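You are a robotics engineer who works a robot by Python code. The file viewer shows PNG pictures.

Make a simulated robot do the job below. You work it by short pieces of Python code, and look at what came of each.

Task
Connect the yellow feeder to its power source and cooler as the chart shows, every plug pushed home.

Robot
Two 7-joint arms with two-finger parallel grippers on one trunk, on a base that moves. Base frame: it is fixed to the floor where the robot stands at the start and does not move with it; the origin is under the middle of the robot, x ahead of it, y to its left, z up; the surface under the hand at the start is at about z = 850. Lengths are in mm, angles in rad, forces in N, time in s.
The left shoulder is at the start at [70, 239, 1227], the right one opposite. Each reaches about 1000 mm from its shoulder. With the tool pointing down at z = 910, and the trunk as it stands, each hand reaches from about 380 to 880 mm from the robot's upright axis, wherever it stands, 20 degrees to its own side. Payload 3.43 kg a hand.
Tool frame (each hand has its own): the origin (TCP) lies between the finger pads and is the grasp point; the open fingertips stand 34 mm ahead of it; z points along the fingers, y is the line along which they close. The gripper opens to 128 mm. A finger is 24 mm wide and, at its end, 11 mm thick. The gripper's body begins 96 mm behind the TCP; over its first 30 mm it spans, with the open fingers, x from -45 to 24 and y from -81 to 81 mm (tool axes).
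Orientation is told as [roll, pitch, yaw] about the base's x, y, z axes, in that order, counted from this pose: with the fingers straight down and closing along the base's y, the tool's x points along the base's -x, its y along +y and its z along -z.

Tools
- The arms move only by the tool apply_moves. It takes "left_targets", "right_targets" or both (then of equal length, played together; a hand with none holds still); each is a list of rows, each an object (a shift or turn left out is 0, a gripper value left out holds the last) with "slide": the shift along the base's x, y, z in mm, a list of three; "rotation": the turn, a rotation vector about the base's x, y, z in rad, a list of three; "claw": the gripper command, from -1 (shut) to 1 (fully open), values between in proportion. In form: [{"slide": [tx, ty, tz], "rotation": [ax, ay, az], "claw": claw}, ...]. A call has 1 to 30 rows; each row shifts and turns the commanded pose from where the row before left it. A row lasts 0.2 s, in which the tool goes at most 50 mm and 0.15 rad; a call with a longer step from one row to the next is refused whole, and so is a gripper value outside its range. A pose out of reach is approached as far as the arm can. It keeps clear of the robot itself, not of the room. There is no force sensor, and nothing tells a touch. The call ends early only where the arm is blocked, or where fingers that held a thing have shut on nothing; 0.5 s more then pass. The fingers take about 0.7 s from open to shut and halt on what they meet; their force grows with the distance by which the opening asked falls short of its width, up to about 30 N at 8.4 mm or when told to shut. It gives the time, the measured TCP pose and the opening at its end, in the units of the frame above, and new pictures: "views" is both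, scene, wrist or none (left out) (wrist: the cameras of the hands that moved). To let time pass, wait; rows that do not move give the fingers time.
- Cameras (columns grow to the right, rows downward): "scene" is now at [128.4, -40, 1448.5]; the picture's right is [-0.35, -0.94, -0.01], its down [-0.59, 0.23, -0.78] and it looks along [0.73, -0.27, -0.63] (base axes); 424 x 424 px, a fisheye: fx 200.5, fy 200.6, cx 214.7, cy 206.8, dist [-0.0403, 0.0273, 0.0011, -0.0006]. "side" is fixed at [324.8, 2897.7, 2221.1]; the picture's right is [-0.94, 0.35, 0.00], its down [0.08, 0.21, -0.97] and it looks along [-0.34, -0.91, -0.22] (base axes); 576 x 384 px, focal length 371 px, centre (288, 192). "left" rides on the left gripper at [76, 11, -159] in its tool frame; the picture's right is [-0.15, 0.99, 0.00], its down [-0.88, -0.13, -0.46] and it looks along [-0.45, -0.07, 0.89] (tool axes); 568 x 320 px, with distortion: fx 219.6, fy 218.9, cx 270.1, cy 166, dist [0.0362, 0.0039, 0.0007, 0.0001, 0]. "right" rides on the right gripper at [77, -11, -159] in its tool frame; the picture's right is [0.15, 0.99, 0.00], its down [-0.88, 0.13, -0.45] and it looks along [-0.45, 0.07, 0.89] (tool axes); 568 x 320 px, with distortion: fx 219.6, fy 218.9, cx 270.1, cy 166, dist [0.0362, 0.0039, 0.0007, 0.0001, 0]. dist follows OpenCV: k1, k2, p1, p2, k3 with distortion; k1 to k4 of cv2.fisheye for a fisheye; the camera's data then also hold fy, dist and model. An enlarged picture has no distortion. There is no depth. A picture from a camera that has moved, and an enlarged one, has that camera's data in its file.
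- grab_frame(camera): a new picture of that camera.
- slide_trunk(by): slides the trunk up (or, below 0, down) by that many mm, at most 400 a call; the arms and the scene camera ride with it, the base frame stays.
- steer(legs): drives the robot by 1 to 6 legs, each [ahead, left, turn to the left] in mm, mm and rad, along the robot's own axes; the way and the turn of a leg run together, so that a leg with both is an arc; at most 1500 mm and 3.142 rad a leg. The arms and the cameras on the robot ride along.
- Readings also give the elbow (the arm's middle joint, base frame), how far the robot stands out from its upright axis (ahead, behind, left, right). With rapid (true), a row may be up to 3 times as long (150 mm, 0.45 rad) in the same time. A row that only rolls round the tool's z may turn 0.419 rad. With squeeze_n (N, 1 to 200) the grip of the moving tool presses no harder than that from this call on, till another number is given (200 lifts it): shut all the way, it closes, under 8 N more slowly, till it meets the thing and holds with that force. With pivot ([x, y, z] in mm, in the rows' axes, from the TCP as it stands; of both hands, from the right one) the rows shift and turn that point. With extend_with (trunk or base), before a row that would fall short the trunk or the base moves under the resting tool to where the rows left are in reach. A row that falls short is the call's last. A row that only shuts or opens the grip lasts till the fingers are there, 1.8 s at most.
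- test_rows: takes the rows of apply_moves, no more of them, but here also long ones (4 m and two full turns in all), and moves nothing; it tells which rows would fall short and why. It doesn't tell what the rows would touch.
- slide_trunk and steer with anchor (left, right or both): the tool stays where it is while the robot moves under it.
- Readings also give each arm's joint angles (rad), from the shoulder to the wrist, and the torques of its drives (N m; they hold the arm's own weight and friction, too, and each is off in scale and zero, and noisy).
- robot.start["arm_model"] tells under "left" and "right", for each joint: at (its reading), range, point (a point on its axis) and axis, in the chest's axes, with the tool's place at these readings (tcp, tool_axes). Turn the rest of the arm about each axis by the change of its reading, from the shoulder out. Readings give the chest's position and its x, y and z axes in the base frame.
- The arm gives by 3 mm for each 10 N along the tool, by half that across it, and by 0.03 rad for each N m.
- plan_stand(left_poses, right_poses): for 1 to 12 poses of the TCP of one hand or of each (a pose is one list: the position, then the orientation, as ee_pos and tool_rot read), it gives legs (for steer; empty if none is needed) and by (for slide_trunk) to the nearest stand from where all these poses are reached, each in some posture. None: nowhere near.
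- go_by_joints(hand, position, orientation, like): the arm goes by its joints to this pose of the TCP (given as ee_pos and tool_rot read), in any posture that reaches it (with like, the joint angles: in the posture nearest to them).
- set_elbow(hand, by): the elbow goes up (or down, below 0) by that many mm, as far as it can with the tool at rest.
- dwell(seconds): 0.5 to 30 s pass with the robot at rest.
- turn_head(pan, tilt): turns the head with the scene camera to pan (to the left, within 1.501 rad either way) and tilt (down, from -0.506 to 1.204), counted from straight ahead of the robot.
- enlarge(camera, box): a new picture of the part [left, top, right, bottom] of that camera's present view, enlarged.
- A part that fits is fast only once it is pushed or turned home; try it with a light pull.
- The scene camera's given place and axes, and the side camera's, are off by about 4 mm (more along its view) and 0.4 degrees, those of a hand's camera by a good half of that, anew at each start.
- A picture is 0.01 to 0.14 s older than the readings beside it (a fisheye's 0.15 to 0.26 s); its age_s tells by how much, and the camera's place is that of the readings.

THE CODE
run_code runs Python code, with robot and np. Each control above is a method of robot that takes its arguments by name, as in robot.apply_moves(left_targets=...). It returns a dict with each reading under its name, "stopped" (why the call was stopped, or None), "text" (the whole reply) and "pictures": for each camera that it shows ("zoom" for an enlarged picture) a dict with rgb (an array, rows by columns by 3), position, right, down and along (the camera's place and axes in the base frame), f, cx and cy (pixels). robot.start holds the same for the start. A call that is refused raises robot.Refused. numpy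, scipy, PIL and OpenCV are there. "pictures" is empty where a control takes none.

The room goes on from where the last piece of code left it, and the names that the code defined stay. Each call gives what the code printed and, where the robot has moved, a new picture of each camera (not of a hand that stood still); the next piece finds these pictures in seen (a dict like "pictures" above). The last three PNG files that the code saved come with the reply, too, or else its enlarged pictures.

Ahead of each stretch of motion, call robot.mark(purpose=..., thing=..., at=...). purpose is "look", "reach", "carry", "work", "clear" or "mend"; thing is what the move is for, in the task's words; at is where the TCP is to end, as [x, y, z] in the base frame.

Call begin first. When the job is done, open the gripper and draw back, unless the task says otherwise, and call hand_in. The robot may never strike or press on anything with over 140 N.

Request:
begin()

```text
The code runs in /workdir/runs/start0.
t: 0.0
left_ee_pos: [554.6, 41.9, 1245.6]
left_tool_rot: [0.002, -0.001, 0.001]
left_grip_width: 127.8
left_joint angles: [1.85, 0.333, -1.272, 1.614, -1.269, 1.93, -1.765]
left_joint torques: [27.66, 0.5, 7.74, -0.76, 0.03, 0.18, -0.08]
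left_elbow: [463.9, 348.7, 1351.9]
right_ee_pos: [450.9, -398.1, 1292.6]
right_tool_rot: [0.001, -0.002, 0.0]
right_grip_width: 127.9
right_joint angles: [-0.188, 2.306, 0.501, 1.874, -0.82, 1.555, -2.583]
right_joint torques: [10.76, 15.54, 7.62, -5.95, -0.08, -0.21, -0.08]
right_elbow: [152.8, -548.4, 1516.0]
trunk travel left (down, up): [-707.0, 233.0]
robot x, y, heading: [0.1, 1.9, -0.001]
stands out: [600.0, 299.0, 418.0, 645.0]
chest position: [-1.2, -8.4, 1226.6]
chest axes: [[1.0, 0.0, 0.0019], [0.0, 1.0, 0.0066], [-0.0019, -0.0066, 1.0]]
head pan, tilt: [-0.358, 0.681]
at 0 s; pictures: scene, right, left, side
```

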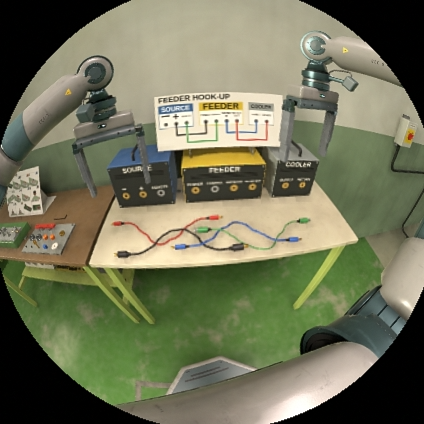

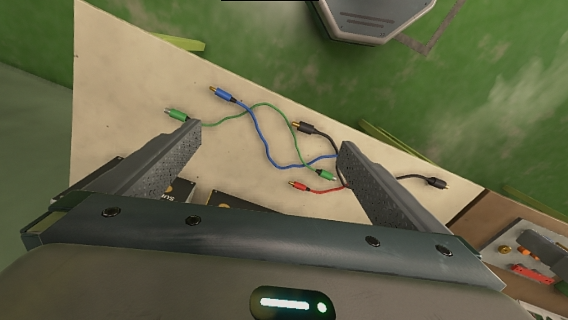

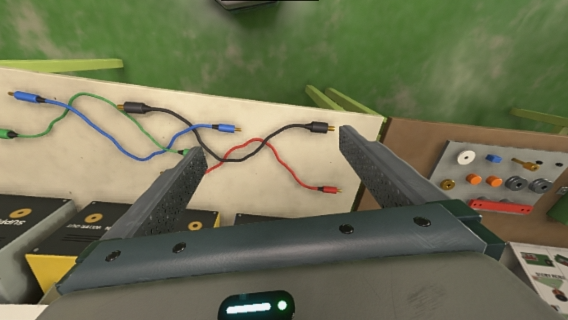

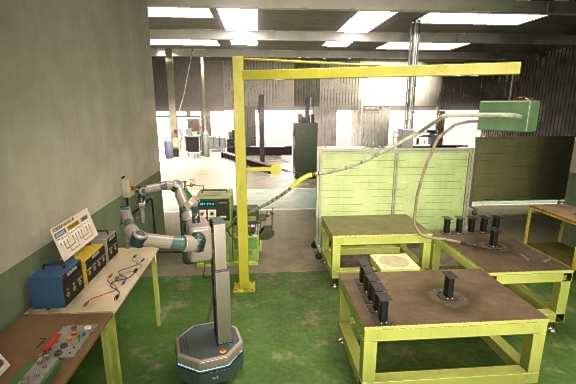

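```python
from PIL import Image
import cv2
print(robot.start.keys())
def sv(p,name):
    Image.fromarray(p['rgb']).save(name)
r=robot.enlarge(camera='scene',box=[150,85,290,160]); z1=r['pictures']['zoom']; sv(z1,'a.png'); print({k:v for k,v in z1.items() if k!='rgb'}, z1['rgb'].shape)
r=robot.enlarge(camera='scene',box=[100,140,330,215]); z2=r['pictures']['zoom']; sv(z2,'b.png')
r=robot.enlarge(camera='scene',box=[100,195,330,275]); z3=r['pictures']['zoom']; sv(z3,'c.png')
print(r['text'])
print(robot.start['arm_model'])
```

```text
dict_keys(['stopped', 'text', 't', 'left_ee_pos', 'left_tool_rot', 'left_grip_width', 'left_joint angles', 'left_joint torques', 'left_elbow', 'right_ee_pos', 'right_tool_rot', 'right_grip_width', 'right_joint angles', 'right_joint torques', 'right_elbow', 'trunk travel left (down, up)', 'robot x, y, heading', 'stands out', 'chest position', 'chest axes', 'head pan, tilt', 'pictures', 'arm_model'])
{'position': array([ 128.4,  -40. , 1448.5]), 'right': array([-0.3509, -0.9364, -0.0068]), 'down': array([-0.5882,  0.2261, -0.7765]), 'along': array([ 0.7286, -0.2685, -0.6301]), 'f': 494.6, 'cx': 193.9, 'cy': 456.5, 'age_s': 0.236} (424, 424, 3)
1.54 times; it has an f, cx and cy of its own
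{'left': {'at': [1.85057, 0.33388, -1.27217, 1.6153, -1.26833, 1.93086, -1.76383], 'range': [[-1.15192, 2.96706], [-0.40143, 2.56563], [-2.56563, 2.56563], [0.03491, 2.51327], [-2.86234, 2.86234], [-2.00713, 2.00713], [-3.00197, 3.00197]], 'point': [[72.3, 171.3, -1.7], [72.3, 247.5, -2.2], [189.0, 289.8, 30.8], [468.7, 359.2, 120.1], [518.0, 270.2, 168.1], [559.2, 60.9, 251.2], [559.0, 60.3, 196.2]], 'axis': [[0.0, -1.0, 0.0066], [-0.2743, 0.0063, 0.9616], [-0.9085, -0.3294, -0.257], [0.3549, -0.2839, -0.8908], [-0.1798, 0.9143, -0.363], [0.9815, 0.1913, -0.0044], [0.0021, 0.012, 0.9999]], 'slides': [False, False, False, False, False, False, False], 'tcp': [558.7, 58.1, 15.3], 'tool_axes': [[-1.0, 0.0004, 0.0021], [0.0004, 0.9999, -0.012], [-0.0021, -0.012, -0.9999]]}, 'right': {'at': [-0.18867, 2.30575, 0.50161, 1.87448, -0.82118, 1.55474, -2.58309], 'range': [[-1.15192, 2.96706], [-0.40143, 2.56563], [-2.56563, 2.56563], [0.03491, 2.51327], [-2.86234, 2.86234], [-2.00713, 2.00713], [-3.00197, 3.00197]], 'point': [[72.3, -155.2, 0.4], [72.3, -231.4, 0.9], [88.6, -326.2, 86.2], [157.0, -536.8, 291.0], [261.4, -499.5, 310.8], [455.5, -378.4, 305.2], [455.3, -379.0, 250.2]], 'axis': [[0.0, -1.0, 0.0066], [-0.9819, 0.0012, 0.1894], [0.127, -0.7375, 0.6633], [-0.3489, 0.5927, 0.7259], [0.848, 0.5294, -0.0247], [-0.5297, 0.8481, -0.0085], [-0.0028, -0.0118, -0.9999]], 'slides': [False, False, False, False, False, False, False], 'tcp': [454.8, -381.1, 69.2], 'tool_axes': [[-1.0, 0.0002, 0.0028], [0.0001, 0.9999, -0.0118], [-0.0028, -0.0118, -0.9999]]}}
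at 0 s; pictures: a.png, b.png, c.png
```

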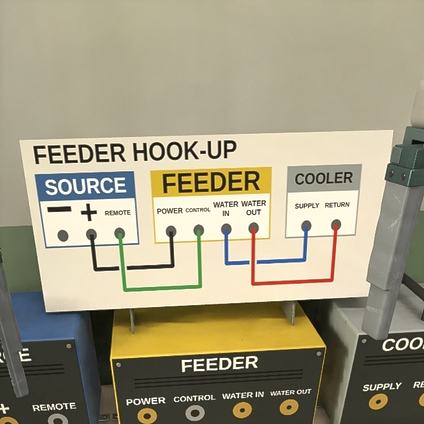

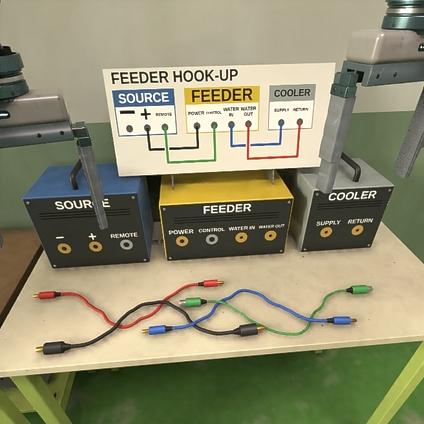

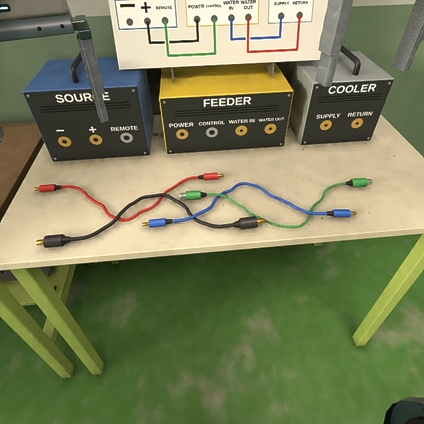

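```python
Z={}
def zoom(cam,box,name=None):
    r=robot.enlarge(camera=cam,box=[int(b) for b in box]); z=r['pictures']['zoom']
    if name: 
        Z[name]=z
    return z
def big(z,name,s=2):
    im=Image.fromarray(z['rgb']); im=im.resize((im.width*s,im.height*s),Image.BICUBIC); im.save(name)
big(zoom('scene',[110,150,180,220],'src'),'a.png')
big(zoom('scene',[182,140,268,226],'fdr'),'b.png')
big(zoom('scene',[258,145,328,215],'clr'),'c.png')
for k in Z: print(k,{a:v for a,v in Z[k].items() if a in('f','cx','cy')})
```

```text
src {'f': 993.1, 'cx': 597.8, 'cy': 337.5}
fdr {'f': 927.8, 'cx': 159.3, 'cy': 331.7}
clr {'f': 942.6, 'cx': -207.3, 'cy': 361.9}
at 0 s; pictures: a.png, b.png, c.png
```

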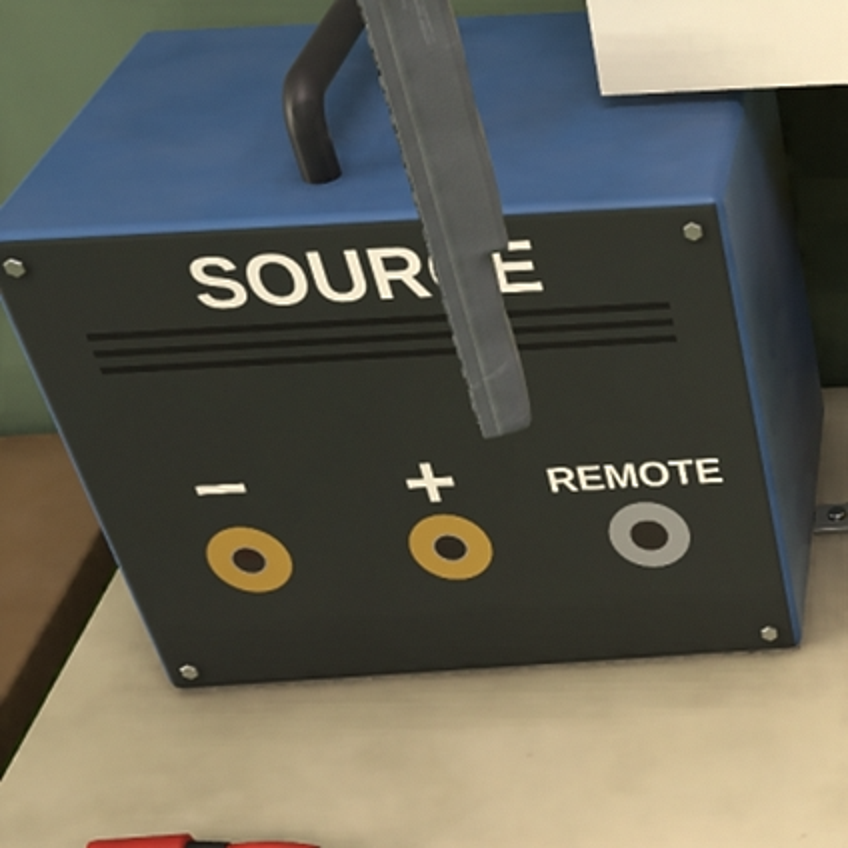

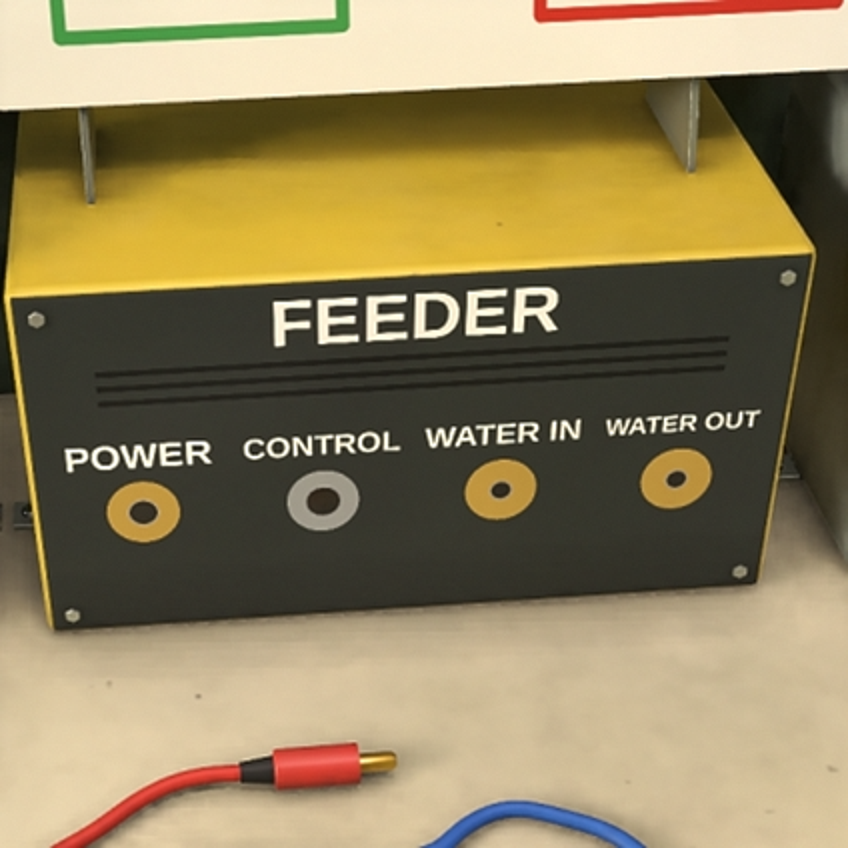

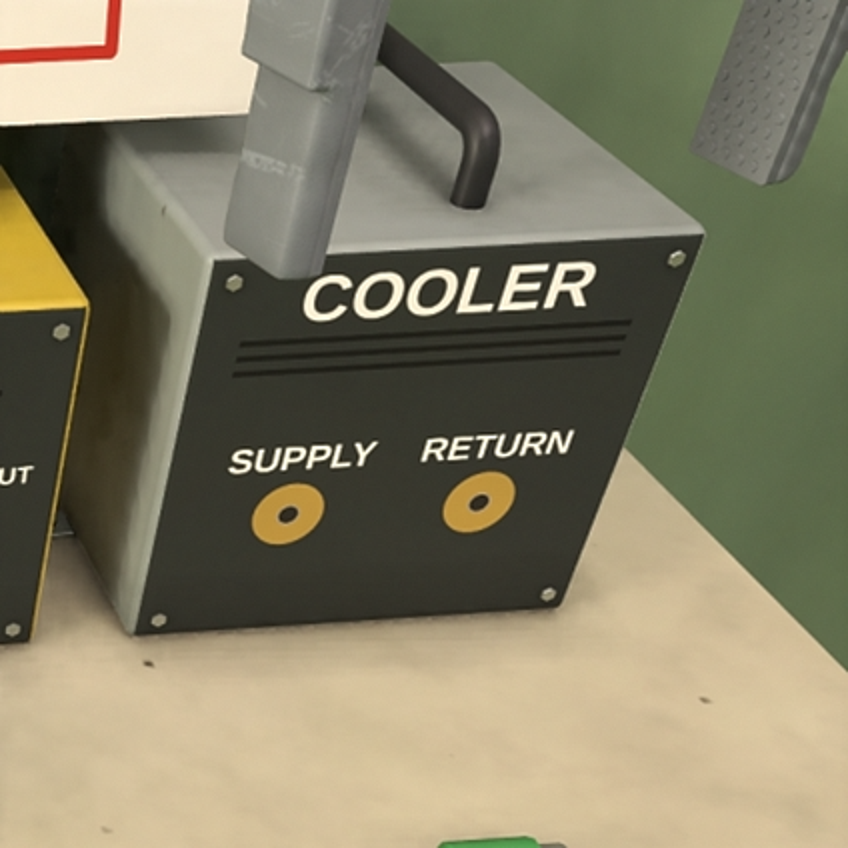

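```python
big(zoom('scene',[105,200,185,280],'l1'),'a.png')
big(zoom('scene',[170,195,250,275],'l2'),'b.png')
big(zoom('scene',[235,190,315,270],'l3'),'c.png')
```

```text
at 0 s; pictures: a.png, b.png, c.png
```

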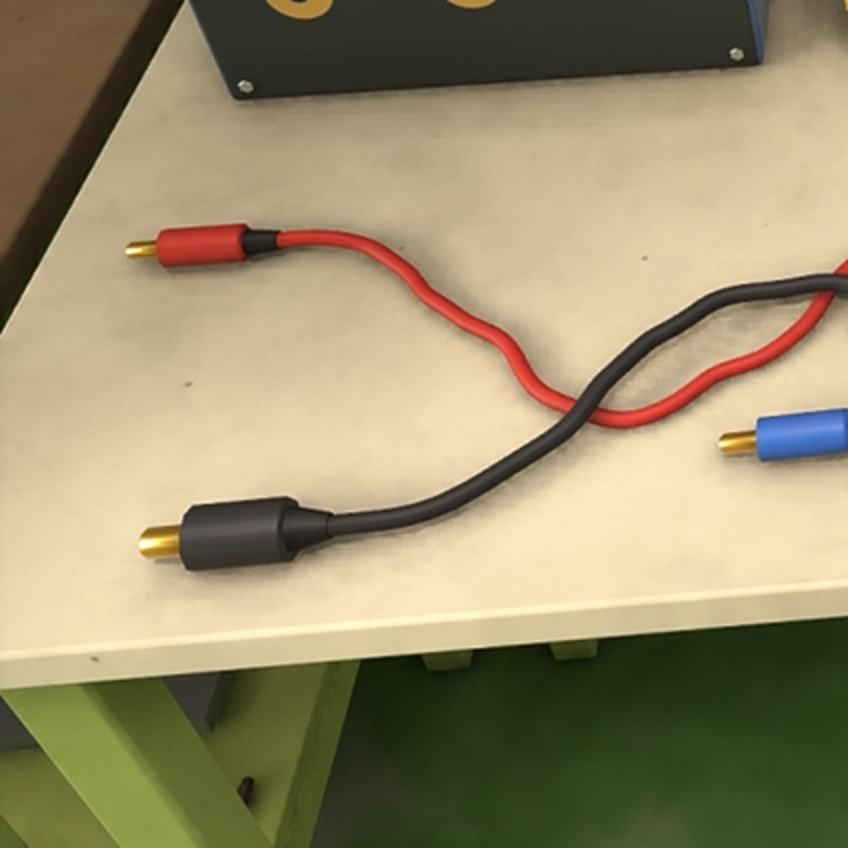

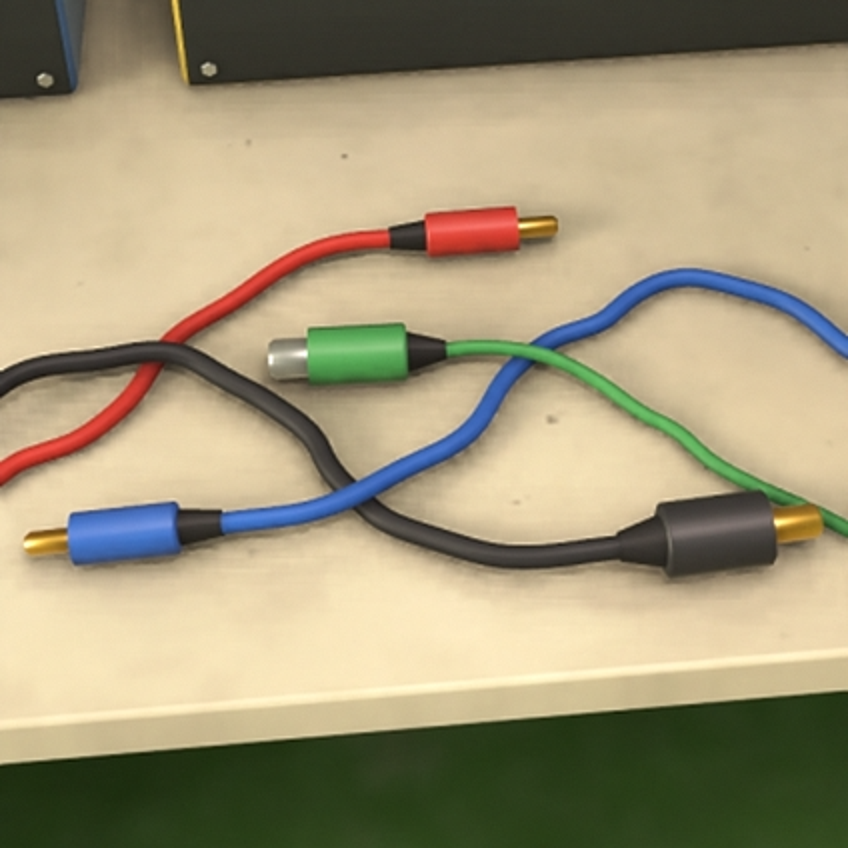

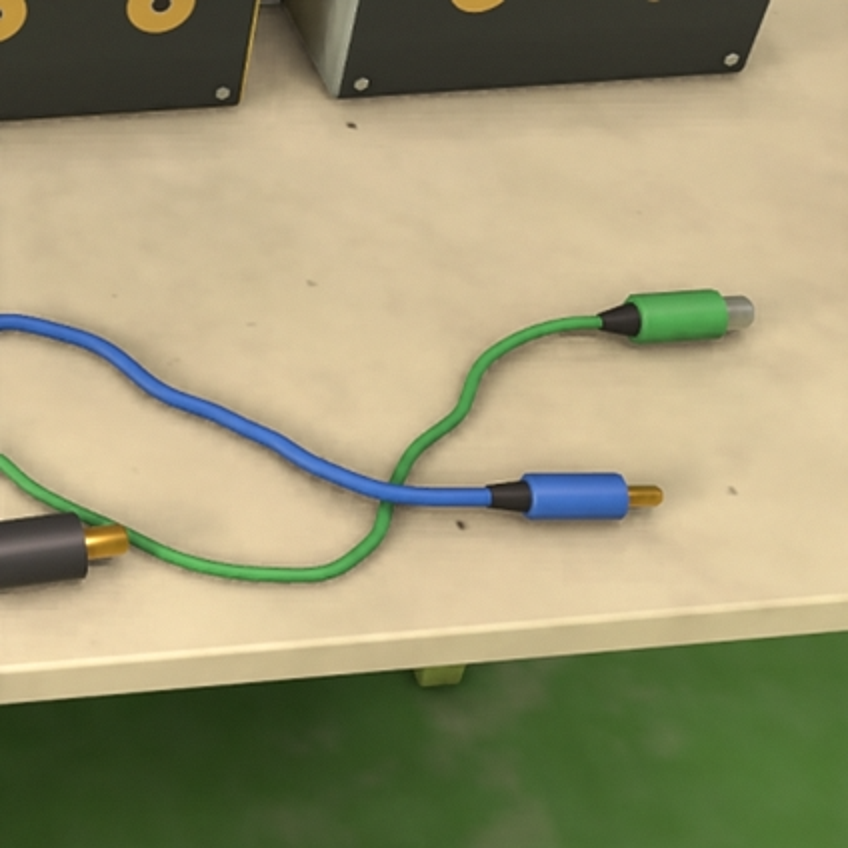

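```python
big(zoom('left',[0,70,200,183],'L1'),'a.png')
big(zoom('left',[160,100,360,213],'L2'),'b.png')
big(zoom('right',[150,80,360,198],'R1'),'c.png')
for k in ['L1','L2','R1']: print(k,Z[k]['rgb'].shape,{a:v for a,v in Z[k].items() if a!='rgb'})
```

```text
L1 (319, 568, 3) {'position': array([ 476.6,   53.5, 1405.1]), 'right': array([0.147 , 0.9892, 0.0016]), 'down': array([ 0.8795, -0.1315,  0.4574]), 'along': array([ 0.4526, -0.0658, -0.8893]), 'f': 623.9, 'cx': 745.6, 'cy': 270.8, 'age_s': 0.101}
L2 (319, 568, 3) {'position': array([ 476.6,   53.5, 1405.1]), 'right': array([0.147 , 0.9892, 0.0016]), 'down': array([ 0.8795, -0.1315,  0.4574]), 'along': array([ 0.4526, -0.0658, -0.8893]), 'f': 619.9, 'cx': 311.8, 'cy': 186.3, 'age_s': 0.101}
R1 (319, 568, 3) {'position': array([ 373.3, -410.4, 1452.8]), 'right': array([-1.469e-01,  9.891e-01,  3.000e-04]), 'down': array([0.8804, 0.1306, 0.4559]), 'along': array([ 0.4508,  0.0673, -0.89  ]), 'f': 594.6, 'cx': 323.7, 'cy': 232.3, 'age_s': 0.095}
at 0 s; pictures: a.png, b.png, c.png
```

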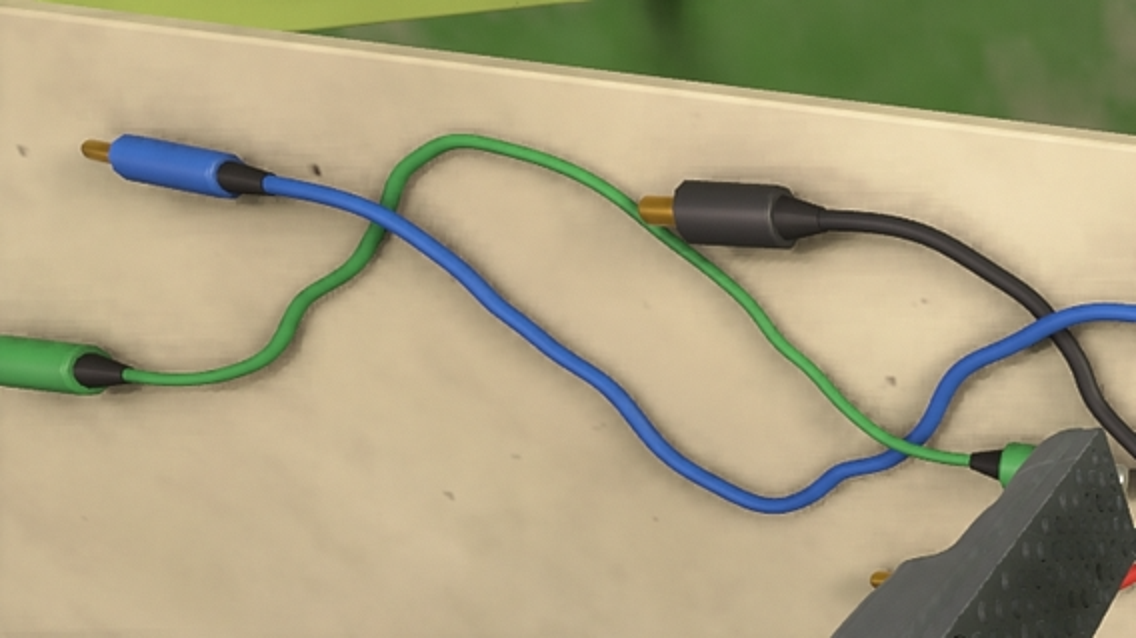

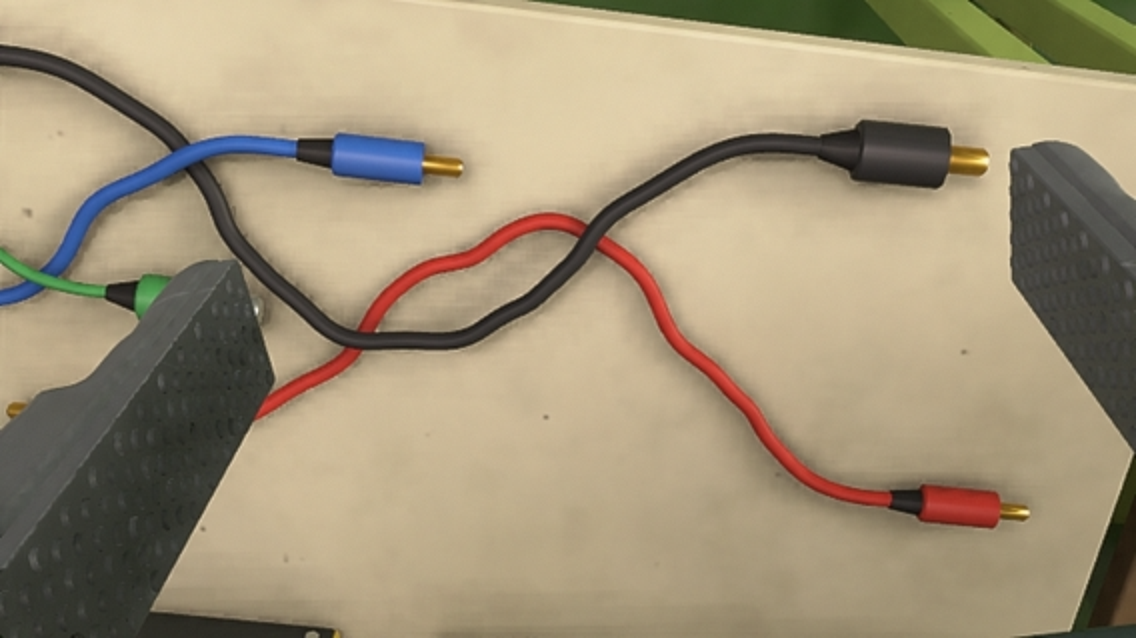

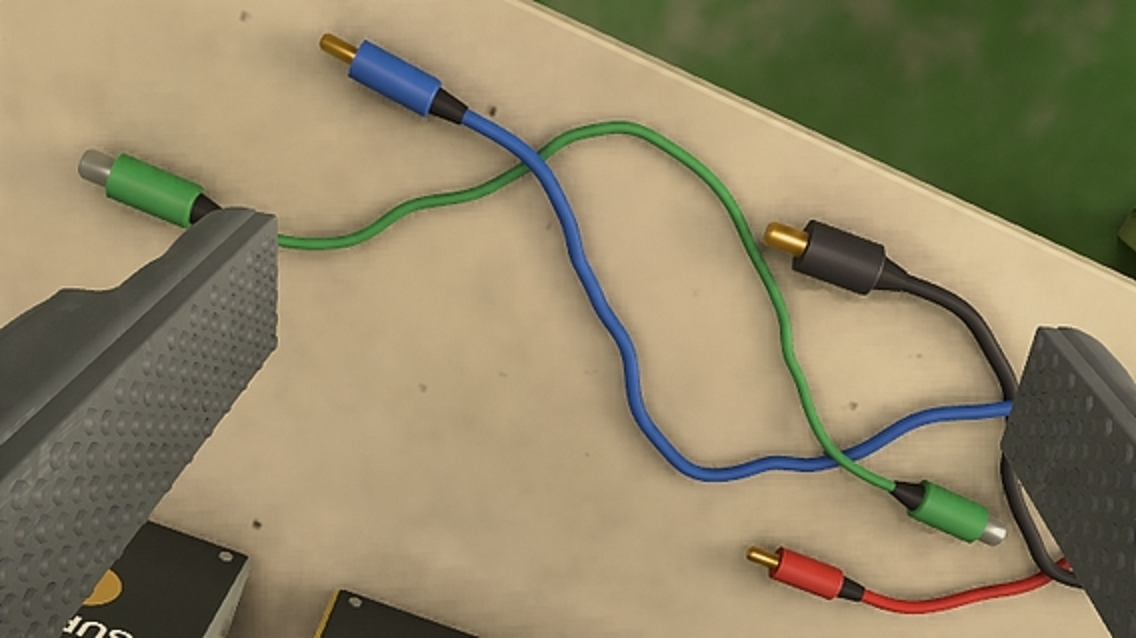

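```python
np.set_printoptions(precision=1,suppress=True,linewidth=160)
def ray(z,u,v,s=2):
    u=(u+0.5)/s-0.5; v=(v+0.5)/s-0.5
    d=np.array(z['right'])*(u-z['cx'])/z['f']+np.array(z['down'])*(v-z['cy'])/z.get('fy',z['f'])+np.array(z['along'])
    return np.array(z['position'],float), d/np.linalg.norm(d)
def tri(rs):
    A=np.zeros((3,3));b=np.zeros(3)
    for o,d in rs:
        M=np.eye(3)-np.outer(d,d);A+=M;b+=M@o
    p=np.linalg.solve(A,b)
    return p,np.array([np.linalg.norm(np.cross(p-o,d)) for o,d in rs])
def onz(r,zz):
    o,d=r; return o+d*(zz-o[2])/d[2]
def onplane(r,p,n):
    o,d=r; return o+d*np.dot(p-o,n)/np.dot(d,n)
def proj(z,p,s=2):
    q=np.array(p)-np.array(z['position']); w=q@np.array(z['along'])
    u=z['cx']+z['f']*(q@np.array(z['right']))/w; v=z['cy']+z.get('fy',z['f'])*(q@np.array(z['down']))/w
    return np.array([(u+.5)*s-.5,(v+.5)*s-.5])
def T(*obs):
    return tri([ray(Z[k],u,v) for k,u,v in obs])
print('spot1',T(('l3',461,525),('L1',316,170),('R1',492,111)))
print('spot2',T(('l2',552,420),('L1',891,381),('R1',853,406)))
print('spot3',T(('l3',351,125),('R1',257,524)))
print('spot4',T(('l3',732,490),('L1',21,150),('R1',245,16)))
print('spot5',T(('l1',187,384),('L2',964,352)))
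print('spot6',T(('l1',644,258),('L2',546,417)))
print('blueR tip',T(('l3',663,496),('L1',82,148),('R1',322,41)))
print('blueR boot',T(('l3',490,497),('L1',266,183),('R1',464,115)))
print('blackR tip',T(('l2',822,519),('L1',640,209),('R1',765,234)))
print('blackR boot',T(('l2',617,548),('L1',822,219),('R1',904,281)))
print('greenR tip',T(('l3',753,311),('R1',80,162)))
print('greenL tip',T(('l2',268,359),('R1',1005,536)))
print('greenL boot',T(('l2',447,349),('L1',970,461),('R1',893,488)))
print('redR tip',T(('l2',558,226),('L1',871,580),('R1',748,553)))
print('redR boot',T(('l2',389,238),('R1',863,595)))
print('blueL tip',T(('l2',24,544),('L2',463,168)))
print('blueL boot',T(('l2',222,522),('L2',297,150)))
print('blackL tip',T(('l1',139,544),('L2',989,162)))
print('blackL boot',T(('l1',332,525),('L2',820,146)))
print('redL tip',T(('l1',126,250),('L2',1029,513)))
print('redL boot',T(('l1',279,240),('L2',890,499)))
print('cooler screw BL',T(('clr',159,620),('R1',226,556)))
print('feeder screw BR',T(('fdr',740,572),('R1',356,602)))
print('source screw BR',T(('src',769,634),('L2',312,635)))
```

```text
spot1 (array([ 501.8, -469.9,  847.1]), array([3.5, 3.6, 5.6]))
spot2 (array([ 631.6, -256.4,  847. ]), array([2.5, 3. , 4.5]))
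spot3 (array([ 749.6, -581. ,  857.7]), array([4.1, 4.1]))
spot4 (array([ 475. , -590.7,  848.3]), array([3.9, 4. , 6. ]))
spot5 (array([776.8, 182.7, 842.4]), array([1.1, 1.1]))
spot6 (array([781.6, -32.7, 844.6]), array([1., 1.]))
blueR tip (array([ 478.2, -552. ,  858.3]), array([3. , 3.5, 4.8]))
blueR boot (array([ 502.9, -482.2,  859.4]), array([3.1, 3.5, 5.3]))
blackR tip (array([ 537.3, -326.2,  862.4]), array([2.2, 2.6, 3.8]))
blackR boot (array([ 552.1, -250. ,  862.2]), array([2. , 3.1, 4.7]))
greenR tip (array([ 546.7, -661.8,  872.1]), array([2.7, 2.7]))
greenL tip (array([ 686.1, -157. ,  867.8]), array([1.5, 1.5]))
greenL boot (array([ 671.6, -226.1,  860.8]), array([2.2, 2.8, 4. ]))
redR tip (array([ 728.1, -298.6,  857.2]), array([2.2, 2.6, 3.9]))
redR boot (array([ 739.9, -226.7,  864.4]), array([2., 2.]))
blueL tip (array([641.8, -46.3, 852.9]), array([1.1, 1.1]))
blueL boot (array([ 620.6, -117.9,  858.6]), array([1., 1.]))
blackL tip (array([673.2, 192.7, 856.7]), array([1.3, 1.3]))
blackL boot (array([654.5, 116.6, 856.4]), array([1.5, 1.5]))
redL tip (array([872.2, 211.9, 853.3]), array([1.4, 1.4]))
redL boot (array([853.3, 139.5, 852.2]), array([1.3, 1.3]))
cooler screw BL (array([ 764.7, -594.7,  871.6]), array([3.9, 3.9]))
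feeder screw BR (array([ 786.2, -520.7,  869.7]), array([3.2, 3.2]))
source screw BR (array([ 785.3, -112.1,  974.5]), array([21.2, 21.2]))
at 0 s; pictures: none, as the robot has not moved
```

```python
zt=849
pts={}
for k,a,b in [('src',(175,688),(797,646)),('fdr',(54,630),(756,583)),('clr',(134,635),(558,607))]:
    A=onz(ray(Z[k],*a),zt);B=onz(ray(Z[k],*b),zt);pts[k]=(A,B)
    d=A-B;print(k,A,B,np.linalg.norm(d),np.arctan2(-d[0],d[1]))
P=np.array([p for k in pts for p in pts[k]]); c=P.mean(0); u,s,vt=np.linalg.svd(P-c); e=vt[0]*np.sign(vt[0][1]); n=np.array([e[1],-e[0],0]); print(c,e*1000,np.arctan2(n[1],n[0]),(P-c)@n)
S0={}
for nm,k,u,v in [('minus','src',249,560),('plus','src',450,547),('remote','src',649,535),('power','fdr',143,512),('control','fdr',323,501),('win','fdr',500,490),('wout','fdr',676,479),('supply','clr',288,514),('return','clr',479,502)]:
    p=onplane(ray(Z[k],u,v),c,n);S0[nm]=p;print(nm,p,(p-c)@e)
for nm,k,u,v in [('src top R','src',717,204),('fdr TL','fdr',10,298),('fdr TR','fdr',811,253),('clr TL','clr',214,260),('clr TR','clr',704,234)]:
    p=onplane(ray(Z[k],u,v),c,n);print(nm,p,(p-c)@e)
big(zoom('side',[10,190,170,320],'side1'),'a.png')
big(zoom('scene',[205,178,225,198],'zz'),'b.png')
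big(zoom('scene',[228,238,248,258],'zz2'),'c.png')
```

```text
src [987.8 163.5 849. ] [ 913.1 -121.3  849. ] 294.41589560902355 -0.2567254643641226
fdr [ 898.1 -175.4  849. ] [ 801.9 -540.2  849. ] 377.30804528121473 -0.25772832022032993
clr [ 787.5 -595.4  849. ] [ 726.8 -824.   849. ] 236.55020753983086 -0.2591751714319857
[ 852.5 -348.8  849. ] [255.6 966.8   0. ] -0.2584274505485934 [-0.1  0.4 -0.3 -0.   0.1 -0.1]
minus [973.8 109.8 919.8] 474.38738487361763
plus [950.8  22.8 920.1] 384.3679935572379
remote [927.7 -64.5 919.9] 294.0685644592837
power [ 885.2 -225.1  919.8] 127.92133297520424
control [ 861.9 -313.2  919.7] 36.81933889554738
win [ 838.7 -401.1  919.7] -54.05097154278008
wout [ 815.3 -489.6  919.7] -145.68824443667833
supply [ 769.9 -661.2  920.6] -323.11492217195445
return [ 743.9 -759.8  920.7] -425.10574241913736
src top R [ 913.2 -119.3 1082.7] 237.36375997287715
fdr TL [ 898.7 -174.  1042.6] 180.7840553871744
fdr TR [ 802.3 -538.8 1043.8] -196.4956221273513
clr TL [ 787.6 -594.3 1064.1] -253.9634096515445
clr TR [ 726.8 -824.3 1064.5] -491.86608293173805
at 0 s; pictures: a.png, b.png, c.png
```

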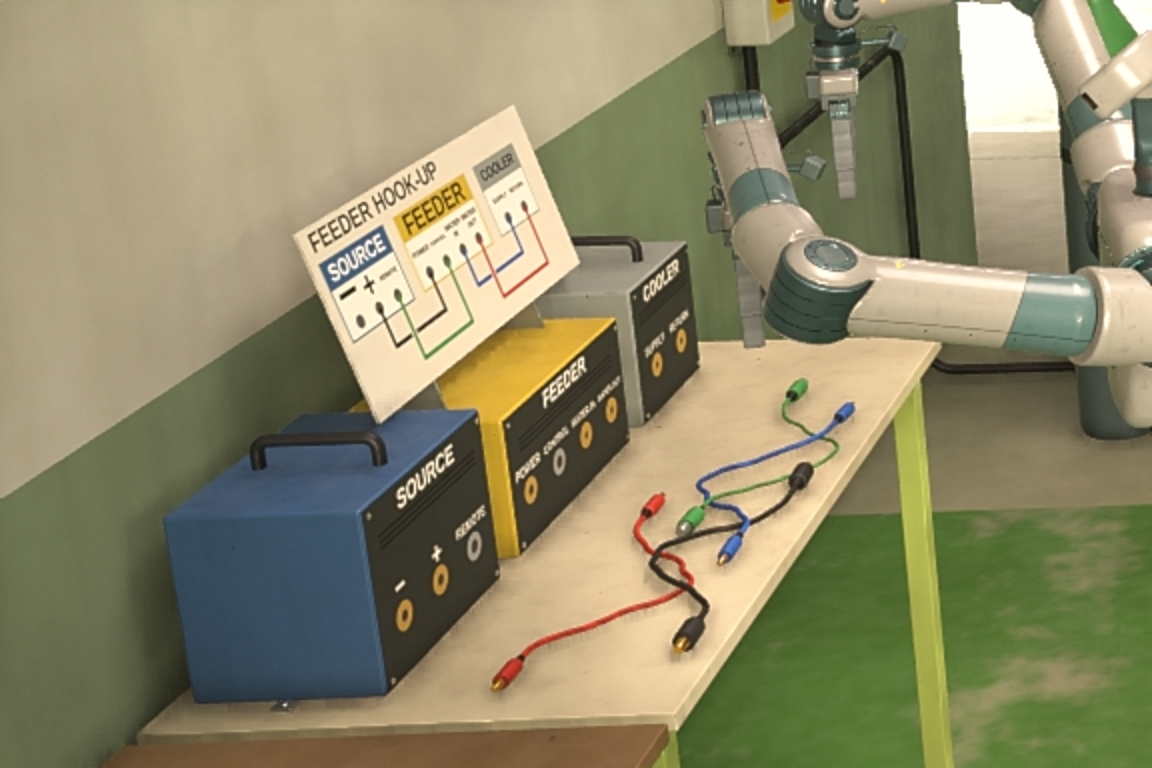

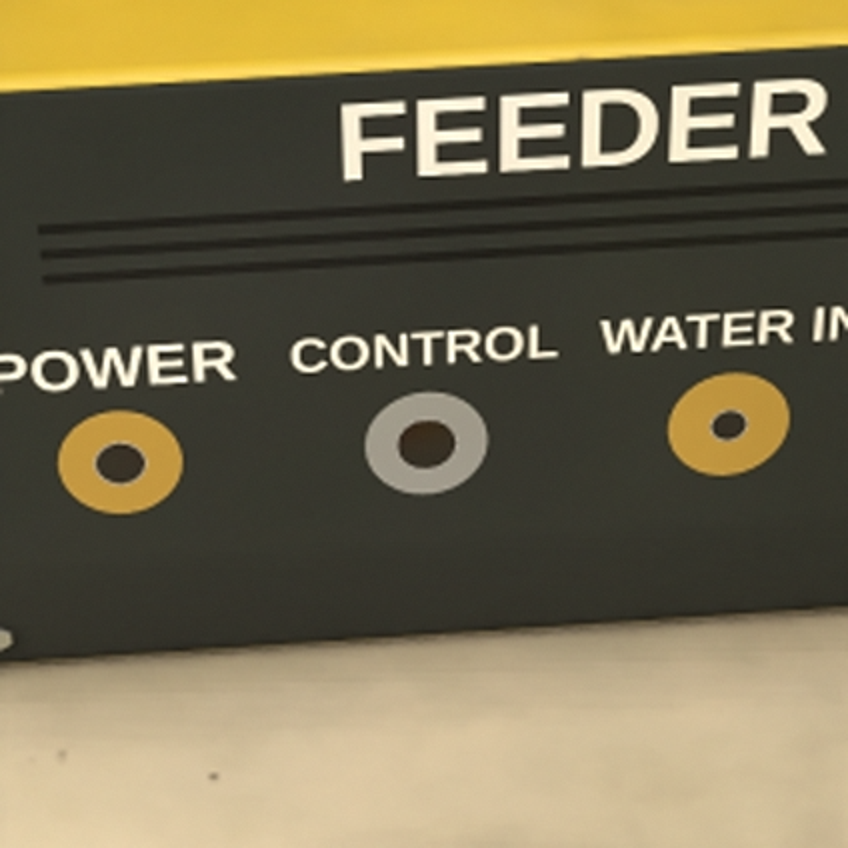

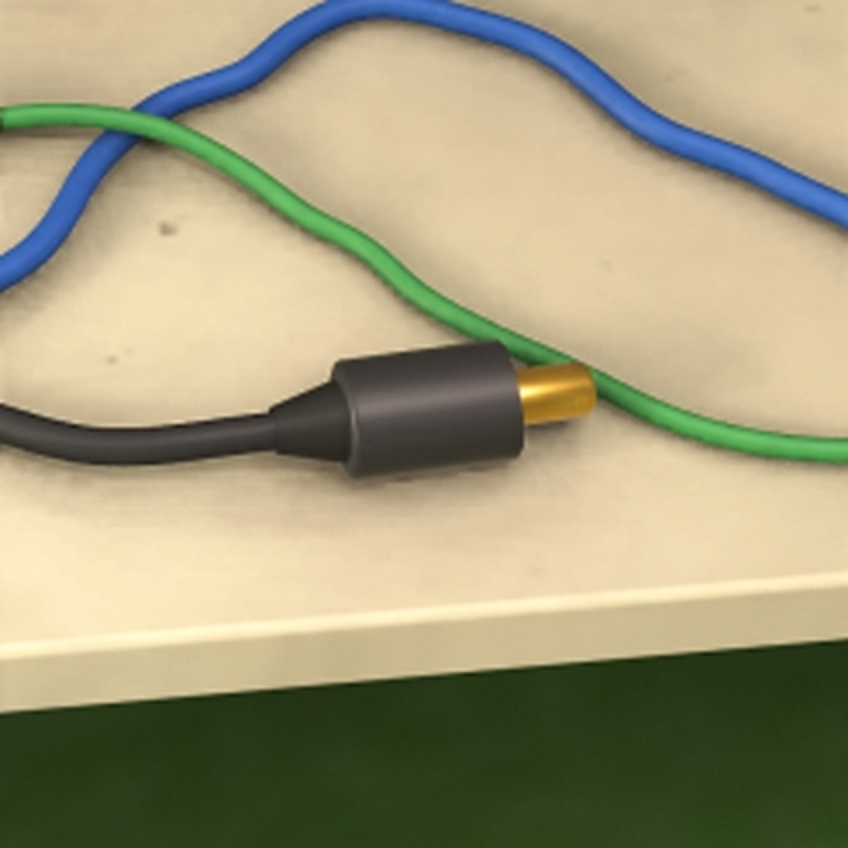

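```python
from scipy.spatial.transform import Rotation as Rot
c0=c.copy(); n0=n.copy(); e0=e.copy(); yaw0=np.arctan2(n[1],n[0])
def ab(p): return np.array([(p-c0)@n0,(p-c0)@e0,p[2]])
def W(a,b,z): 
    p=c0+a*n0+b*e0; p[2]=z; return p
cab={
'red':[('l1',279,240),('l1',330,238),('l1',370,247),('l1',405,270),('l1',428,297),('l1',470,325),('l1',503,342),('l1',528,380),('l1',560,402),('l1',615,420),('l1',660,412),('l1',712,376),('l1',770,353),('l1',810,320),('l2',175,338),('l2',230,302),('l2',280,267),('l2',335,244),('l2',389,238)],
'black':[('l1',332,525),('l1',390,520),('l1',445,504),('l1',510,464),('l1',570,425),('l1',600,383),('l1',650,340),('l1',720,298),('l2',100,357),('l2',170,352),('l2',240,388),('l2',305,428),('l2',335,478),('l2',400,528),('l2',490,555),('l2',550,555),('l2',617,548)],
'blue':[('l2',222,522),('l2',300,513),('l2',360,490),('l2',410,463),('l2',465,436),('l2',500,385),('l2',550,340),('l2',600,322),('l2',640,290),('l2',690,277),('l2',790,302),('l3',160,392),('l3',270,438),('l3',330,472),('l3',400,493),('l3',490,497)],
'green':[('l2',447,349),('l2',500,347),('l2',560,360),('l2',640,410),('l2',680,432),('l2',720,465),('l3',130,537),('l3',190,563),('l3',260,574),('l3',330,571),('l3',375,538),('l3',392,490),('l3',415,448),('l3',460,412),('l3',480,364),('l3',540,330),('l3',600,322)]}
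import matplotlib
```

```text
Traceback (most recent call last):
  File "code7", line 12, in <module>
    import matplotlib
ModuleNotFoundError: No module named 'matplotlib'
at 0 s; pictures: none, as the robot has not moved
```

```python
for k in cab:
    P=np.array([ab(onz(ray(Z[a],u,v),854)) for a,u,v in cab[k]])
    print(k,np.linalg.norm(np.diff(P,axis=0),axis=1).sum(),P[0],P[-1])
def projN(z,P):
    q=P-np.array(z['position']); w=q@np.array(z['along'])
    return z['cx']+z['f']*(q@np.array(z['right']))/w, z['cy']+z['f']*(q@np.array(z['down']))/w
def topview(zs,name,zz=858,ar=(20,-420),br=(620,-620),s=1.0):
    A,B=np.meshgrid(np.arange(ar[0],ar[1],-1/s),np.arange(br[0],br[1],-1/s),indexing='ij')
    P=c0+A[...,None]*n0+B[...,None]*e0; P[...,2]=zz
    out=np.zeros(A.shape+(3,),np.uint8)
    for z in zs:
        u,v=projN(z,P); h,w=z['rgb'].shape[:2]
        m=(u>=0)&(v>=0)&(u<w-1)&(v<h-1)
        im=cv2.remap(z['rgb'],u.astype(np.float32),v.astype(np.float32),cv2.INTER_CUBIC); out[m]=im[m]
    for a in range(-400,1,100):
        y=int((ar[0]-a)*s); cv2.line(out,(0,y),(out.shape[1],y),(120,120,120),1); cv2.putText(out,str(a),(2,y-2),0,0.4,(255,0,255),1)
    for b in range(-600,601,100):
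        x=int((br[0]-b)*s); cv2.line(out,(x,0),(x,out.shape[0]),(120,120,120),1); cv2.putText(out,str(b),(x+2,12),0,0.4,(255,0,255),1)
    Image.fromarray(out).save(name)
topview([z3,Z['l1'],Z['l2'],Z['l3']],'a.png')
print(ab(np.zeros(3)))
big(zoom('side',[100,160,270,384],'side2'),'b.png')
big(zoom('scene',[55,45,165,205],'hand'),'c.png')
```

```text
red 488.2605435317097 [-125.4  470.1  854. ] [-126.4   90.1  854. ]
black 485.92593739053007 [-307.8  399.1  854. ] [-306.6   16.9  854. ]
blue 476.16218655160753 [-278.6  163.6  854. ] [-295.5 -223.   854. ]
green 491.2029964625522 [-196.8   70.8  854. ] [-195.6 -317.8  854. ]
[-913.4  119.3    0. ]
at 0 s; pictures: a.png, b.png, c.png
```

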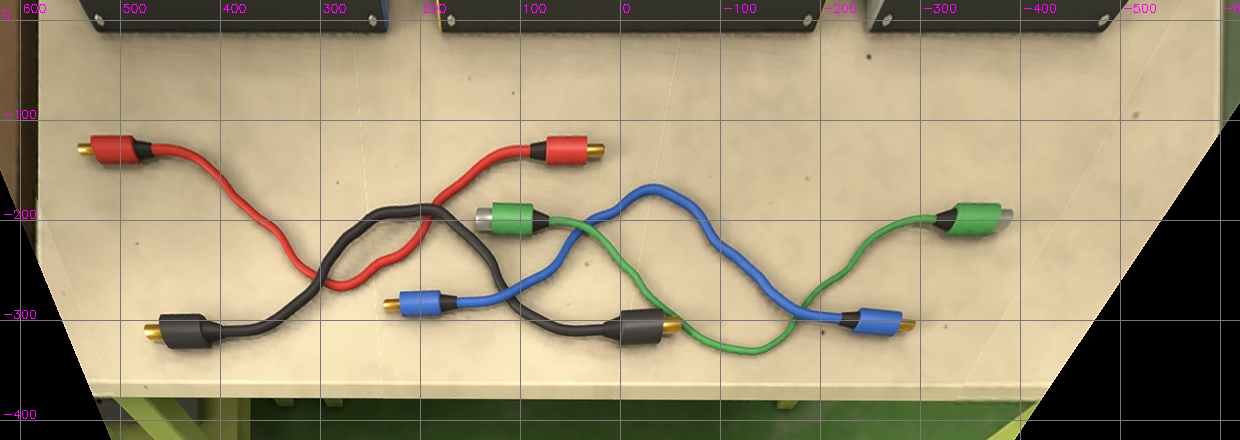

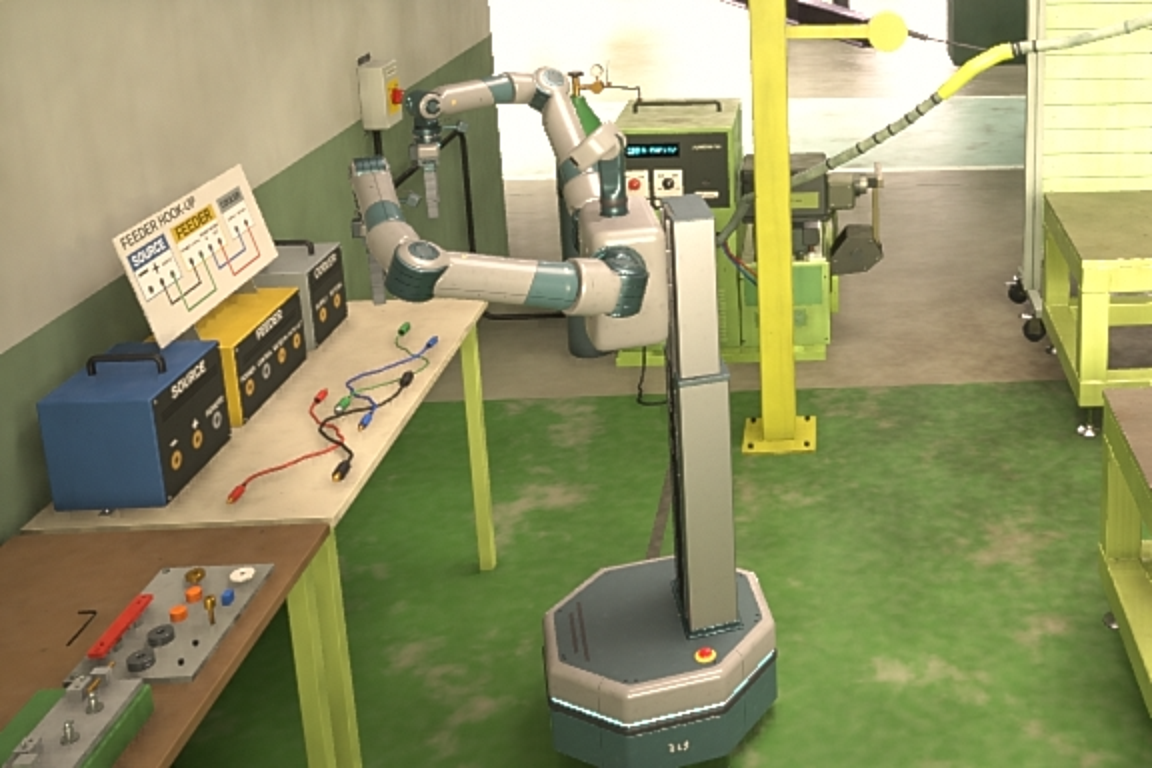

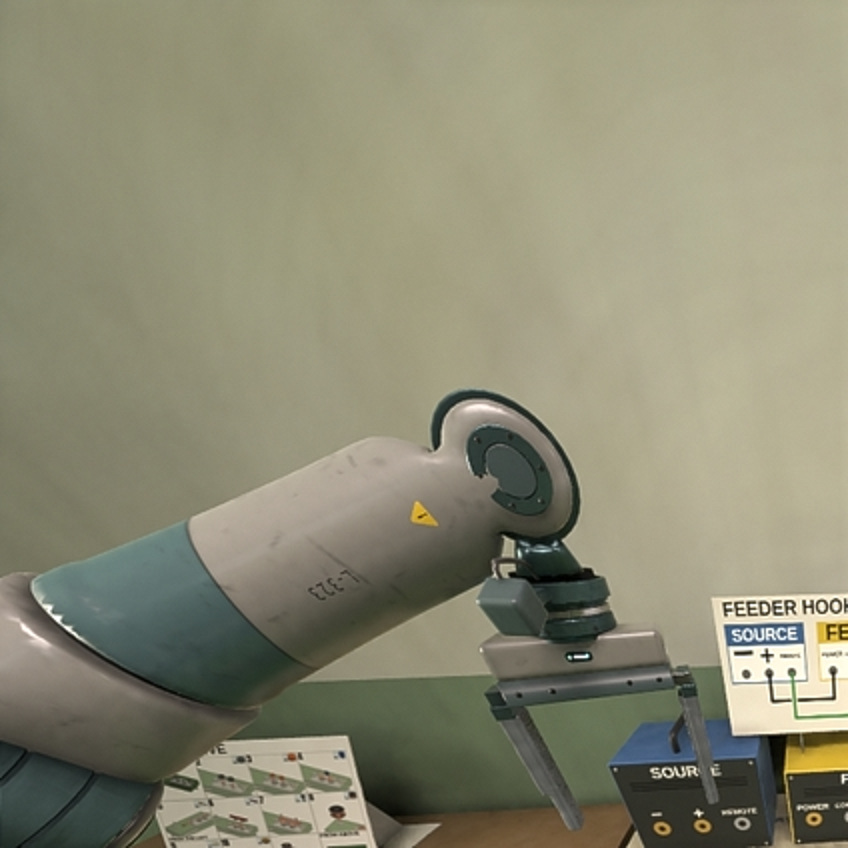

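```python
from scipy.optimize import least_squares, minimize
R0=np.diag([-1.,1,-1])
def Rm(rpy): return Rot.from_euler('xyz',rpy).as_matrix()@R0
def rpy(R): return Rot.from_matrix(R@R0.T).as_euler('xyz')
AM=robot.start['arm_model']
def fk(h,q):
    m=AM[h]; R=np.eye(3); t=np.zeros(3); pts=[]
    for i in range(7):
        p=np.array(m['point'][i]); a=np.array(m['axis'][i]); a=a/np.linalg.norm(a)
        pts.append(R@p+t)
        Ri=cv2.Rodrigues(a*(q[i]-m['at'][i]))[0]
        t=t+R@(p-Ri@p); R=R@Ri
    return R@np.array(m['tcp'])+t, R@np.array(m['tool_axes']).T, np.array(pts)
def ik(h,p,R,q0,w=3.0):
    rg=np.array(AM[h]['range']); mid=rg.mean(1); hw=(rg[:,1]-rg[:,0])/2
    def f(q):
        pp,RR,_=fk(h,q)
        return np.r_[pp-p,300*Rot.from_matrix(RR@R.T).as_rotvec(),w*((q-mid)/hw)**5,0.2*(q-q0)]
    s=least_squares(f,np.clip(q0,rg[:,0]+1e-3,rg[:,1]-1e-3),bounds=(rg[:,0],rg[:,1]),max_nfev=60)
    q=s.x; return q,np.linalg.norm(s.fun[:6]),np.min(np.minimum(q-rg[:,0],rg[:,1]-q))
TH=np.radians(22)
poses={'left':[(-128,500,885,90),(-125,35,885,90),(-32,-146,945,0),(-200,100,885,90),(-32,294,945,0),(-250,110,885,110),(-32,-54,945,0),(-310,430,885,90),(-32,384,945,0)],
'right':[(-128,60,885,-90),(-32,-425,945,0),(-303,-250,885,-90),(-32,-323,945,0),(-290,-130,885,-100),(-32,37,945,0),(-305,-15,885,-90),(-32,128,945,0)]}
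import time
for ra,rb in [(-780,0),(-720,0)]:
  print('stand',ra,rb)
  for h in poses:
    for a,b,z,y in poses[h]:
        p=np.array([a-ra,b-rb+8,z-1226.6]); R=Rm([0,-TH,np.radians(y)])
        q,err,mg=ik(h,p,R,np.array(AM[h]['at']))
        print(h,(a,b,y),np.array2string(q,precision=2),round(err,1),round(mg,2),fk(h,q)[2][3]+[ra,rb,1226.6])
```

```text
stand -780 0
left (-128, 500, 90) [ 1.53  0.9  -1.84  1.46 -1.89  1.49 -0.95] 0.0 0.52 [-417.8  563.7 1201.6]
left (-125, 35, 90) [ 1.58  0.04 -1.96  1.24 -1.58  1.57 -0.37] 0.0 0.44 [-278.4  233.8 1216.9]
left (-32, -146, 0) [ 1.53 -0.15 -1.69  0.99 -1.91  1.31 -1.93] 0.0 0.25 [-289.4  152.5 1201.2]
left (-200, 100, 90) [ 1.63  0.24 -2.    1.66 -1.61  1.54 -0.16] 0.0 0.47 [-284.2  318.8 1236.6]
left (-32, 294, 0) [ 1.55  0.76 -1.7   1.56 -1.88  1.17 -2.26] 0.0 0.74 [-375.1  519.1 1212. ]
left (-250, 110, 110) [ 1.64  0.28 -2.    1.75 -1.49  1.54  0.21] 0.0 0.47 [-287.9  337.9 1237.2]
left (-32, -54, 0) [ 1.56  0.08 -1.74  1.26 -1.9   1.28 -1.88] 0.0 0.48 [-278.2  248.6 1215.1]
left (-310, 430, 90) [ 1.57  1.11 -1.94  2.15 -1.96  1.61 -0.47] 0.0 0.36 [-488.4  616.6 1209.5]
left (-32, 384, 0) [ 1.56  0.88 -1.71  1.5  -1.82  1.12 -2.45] 0.0 0.55 [-410.8  557.8 1213.8]
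right (-128, 60, -90) [-1.15  2.57  0.98  2.02 -1.54  0.97 -0.22] 284.1 0.0 [-358.3 -441.1 1363.8]
right (-32, -425, 0) [-1.13  2.43  0.54  1.45 -1.3   0.6  -2.57] 0.1 0.03 [-392.5 -497.2 1348.2]
right (-303, -250, -90) [-1.15  2.57  0.7   2.21 -1.69  1.16 -0.05] 42.2 0.0 [-358.6 -446.4 1356.2]
right (-32, -323, 0) [-1.15  2.54  0.64  1.55 -1.49  0.65 -2.25] 0.1 0.0 [-363.3 -455.6 1352.8]
right (-290, -130, -100) [-1.15  2.57  0.85  2.2  -1.54  1.13  0.08] 121.0 0.0 [-358.3 -443.3 1360.2]
right (-32, 37, 0) [-1.15  2.57  0.97  1.92 -1.82  0.71 -1.71] 204.9 0.0 [-358.3 -441.3 1363.4]
right (-305, -15, -90) [-1.15  2.57  0.96  2.27 -1.57  1.07  0.02] 198.4 0.0 [-358.3 -441.5 1363.1]
right (-32, 128, 0) [-1.15  2.57  1.02  1.96 -1.83  0.67 -1.66] 272.1 0.0 [-358.4 -440.6 1364.8]
stand -720 0
left (-128, 500, 90) [ 1.54  1.02 -1.85  1.69 -1.93  1.52 -0.84] 0.0 0.48 [-397.8  596.4 1204.8]
left (-125, 35, 90) [ 1.62  0.08 -1.98  1.48 -1.56  1.55 -0.18] 0.0 0.46 [-218.2  253.6 1230.9]
left (-32, -146, 0) [ 1.56 -0.08 -1.73  1.27 -1.92  1.35 -1.71] 0.0 0.32 [-223.5  180.1 1213.8]
left (-200, 100, 90) [ 1.65  0.25 -2.01  1.85 -1.61  1.54  0.02] 0.0 0.47 [-225.9  326.9 1242.1]
left (-32, 294, 0) [ 1.54  0.86 -1.69  1.79 -1.95  1.22 -2.13] 0.0 0.72 [-344.3  551.3 1208.9]
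left (-250, 110, 110) [ 1.64  0.3  -2.    1.94 -1.51  1.53  0.39] 0.0 0.48 [-229.6  345.3 1237.3]
left (-32, -54, 0) [ 1.59  0.13 -1.77  1.5  -1.93  1.32 -1.69] 0.0 0.53 [-218.8  271.3 1227. ]
left (-310, 430, 90) [ 1.54  1.19 -1.94  2.33 -2.01  1.65 -0.38] 0.0 0.19 [-462.1  634.4 1203.9]
left (-32, 384, 0) [ 1.54  1.   -1.69  1.73 -1.89  1.16 -2.33] 0.0 0.67 [-389.9  590.9 1210.1]
right (-128, 60, -90) [-1.15  2.57  0.99  2.11 -1.54  0.99 -0.14] 269.4 0.0 [-298.4 -440.9 1364.1]
right (-32, -425, 0) [-1.01  2.36  0.45  1.68 -1.51  0.56 -2.35] 0.1 0.14 [-366.6 -523.4 1370. ]
right (-303, -250, -90) [-1.15  2.57  0.67  2.36 -1.75  1.17  0.12] 39.0 0.0 [-298.7 -446.8 1355.7]
right (-32, -323, 0) [-1.09  2.46  0.61  1.78 -1.7   0.68 -2.02] 0.1 0.07 [-331.1 -487.3 1364.8]
right (-290, -130, -100) [-1.15  2.57  0.85  2.32 -1.56  1.13  0.21] 115.7 0.0 [-298.3 -443.3 1360.1]
right (-32, 37, 0) [-1.15  2.57  0.98  2.01 -1.86  0.76 -1.62] 184.4 0.0 [-298.3 -441.1 1363.8]
right (-305, -15, -90) [-1.15  2.57  0.96  2.37 -1.58  1.07  0.12] 196.5 0.0 [-298.3 -441.4 1363.3]
right (-32, 128, 0) [-1.15  2.57  1.03  2.05 -1.86  0.72 -1.58] 253.5 0.0 [-298.5 -440.4 1365.2]
at 0 s; pictures: none, as the robot has not moved
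```

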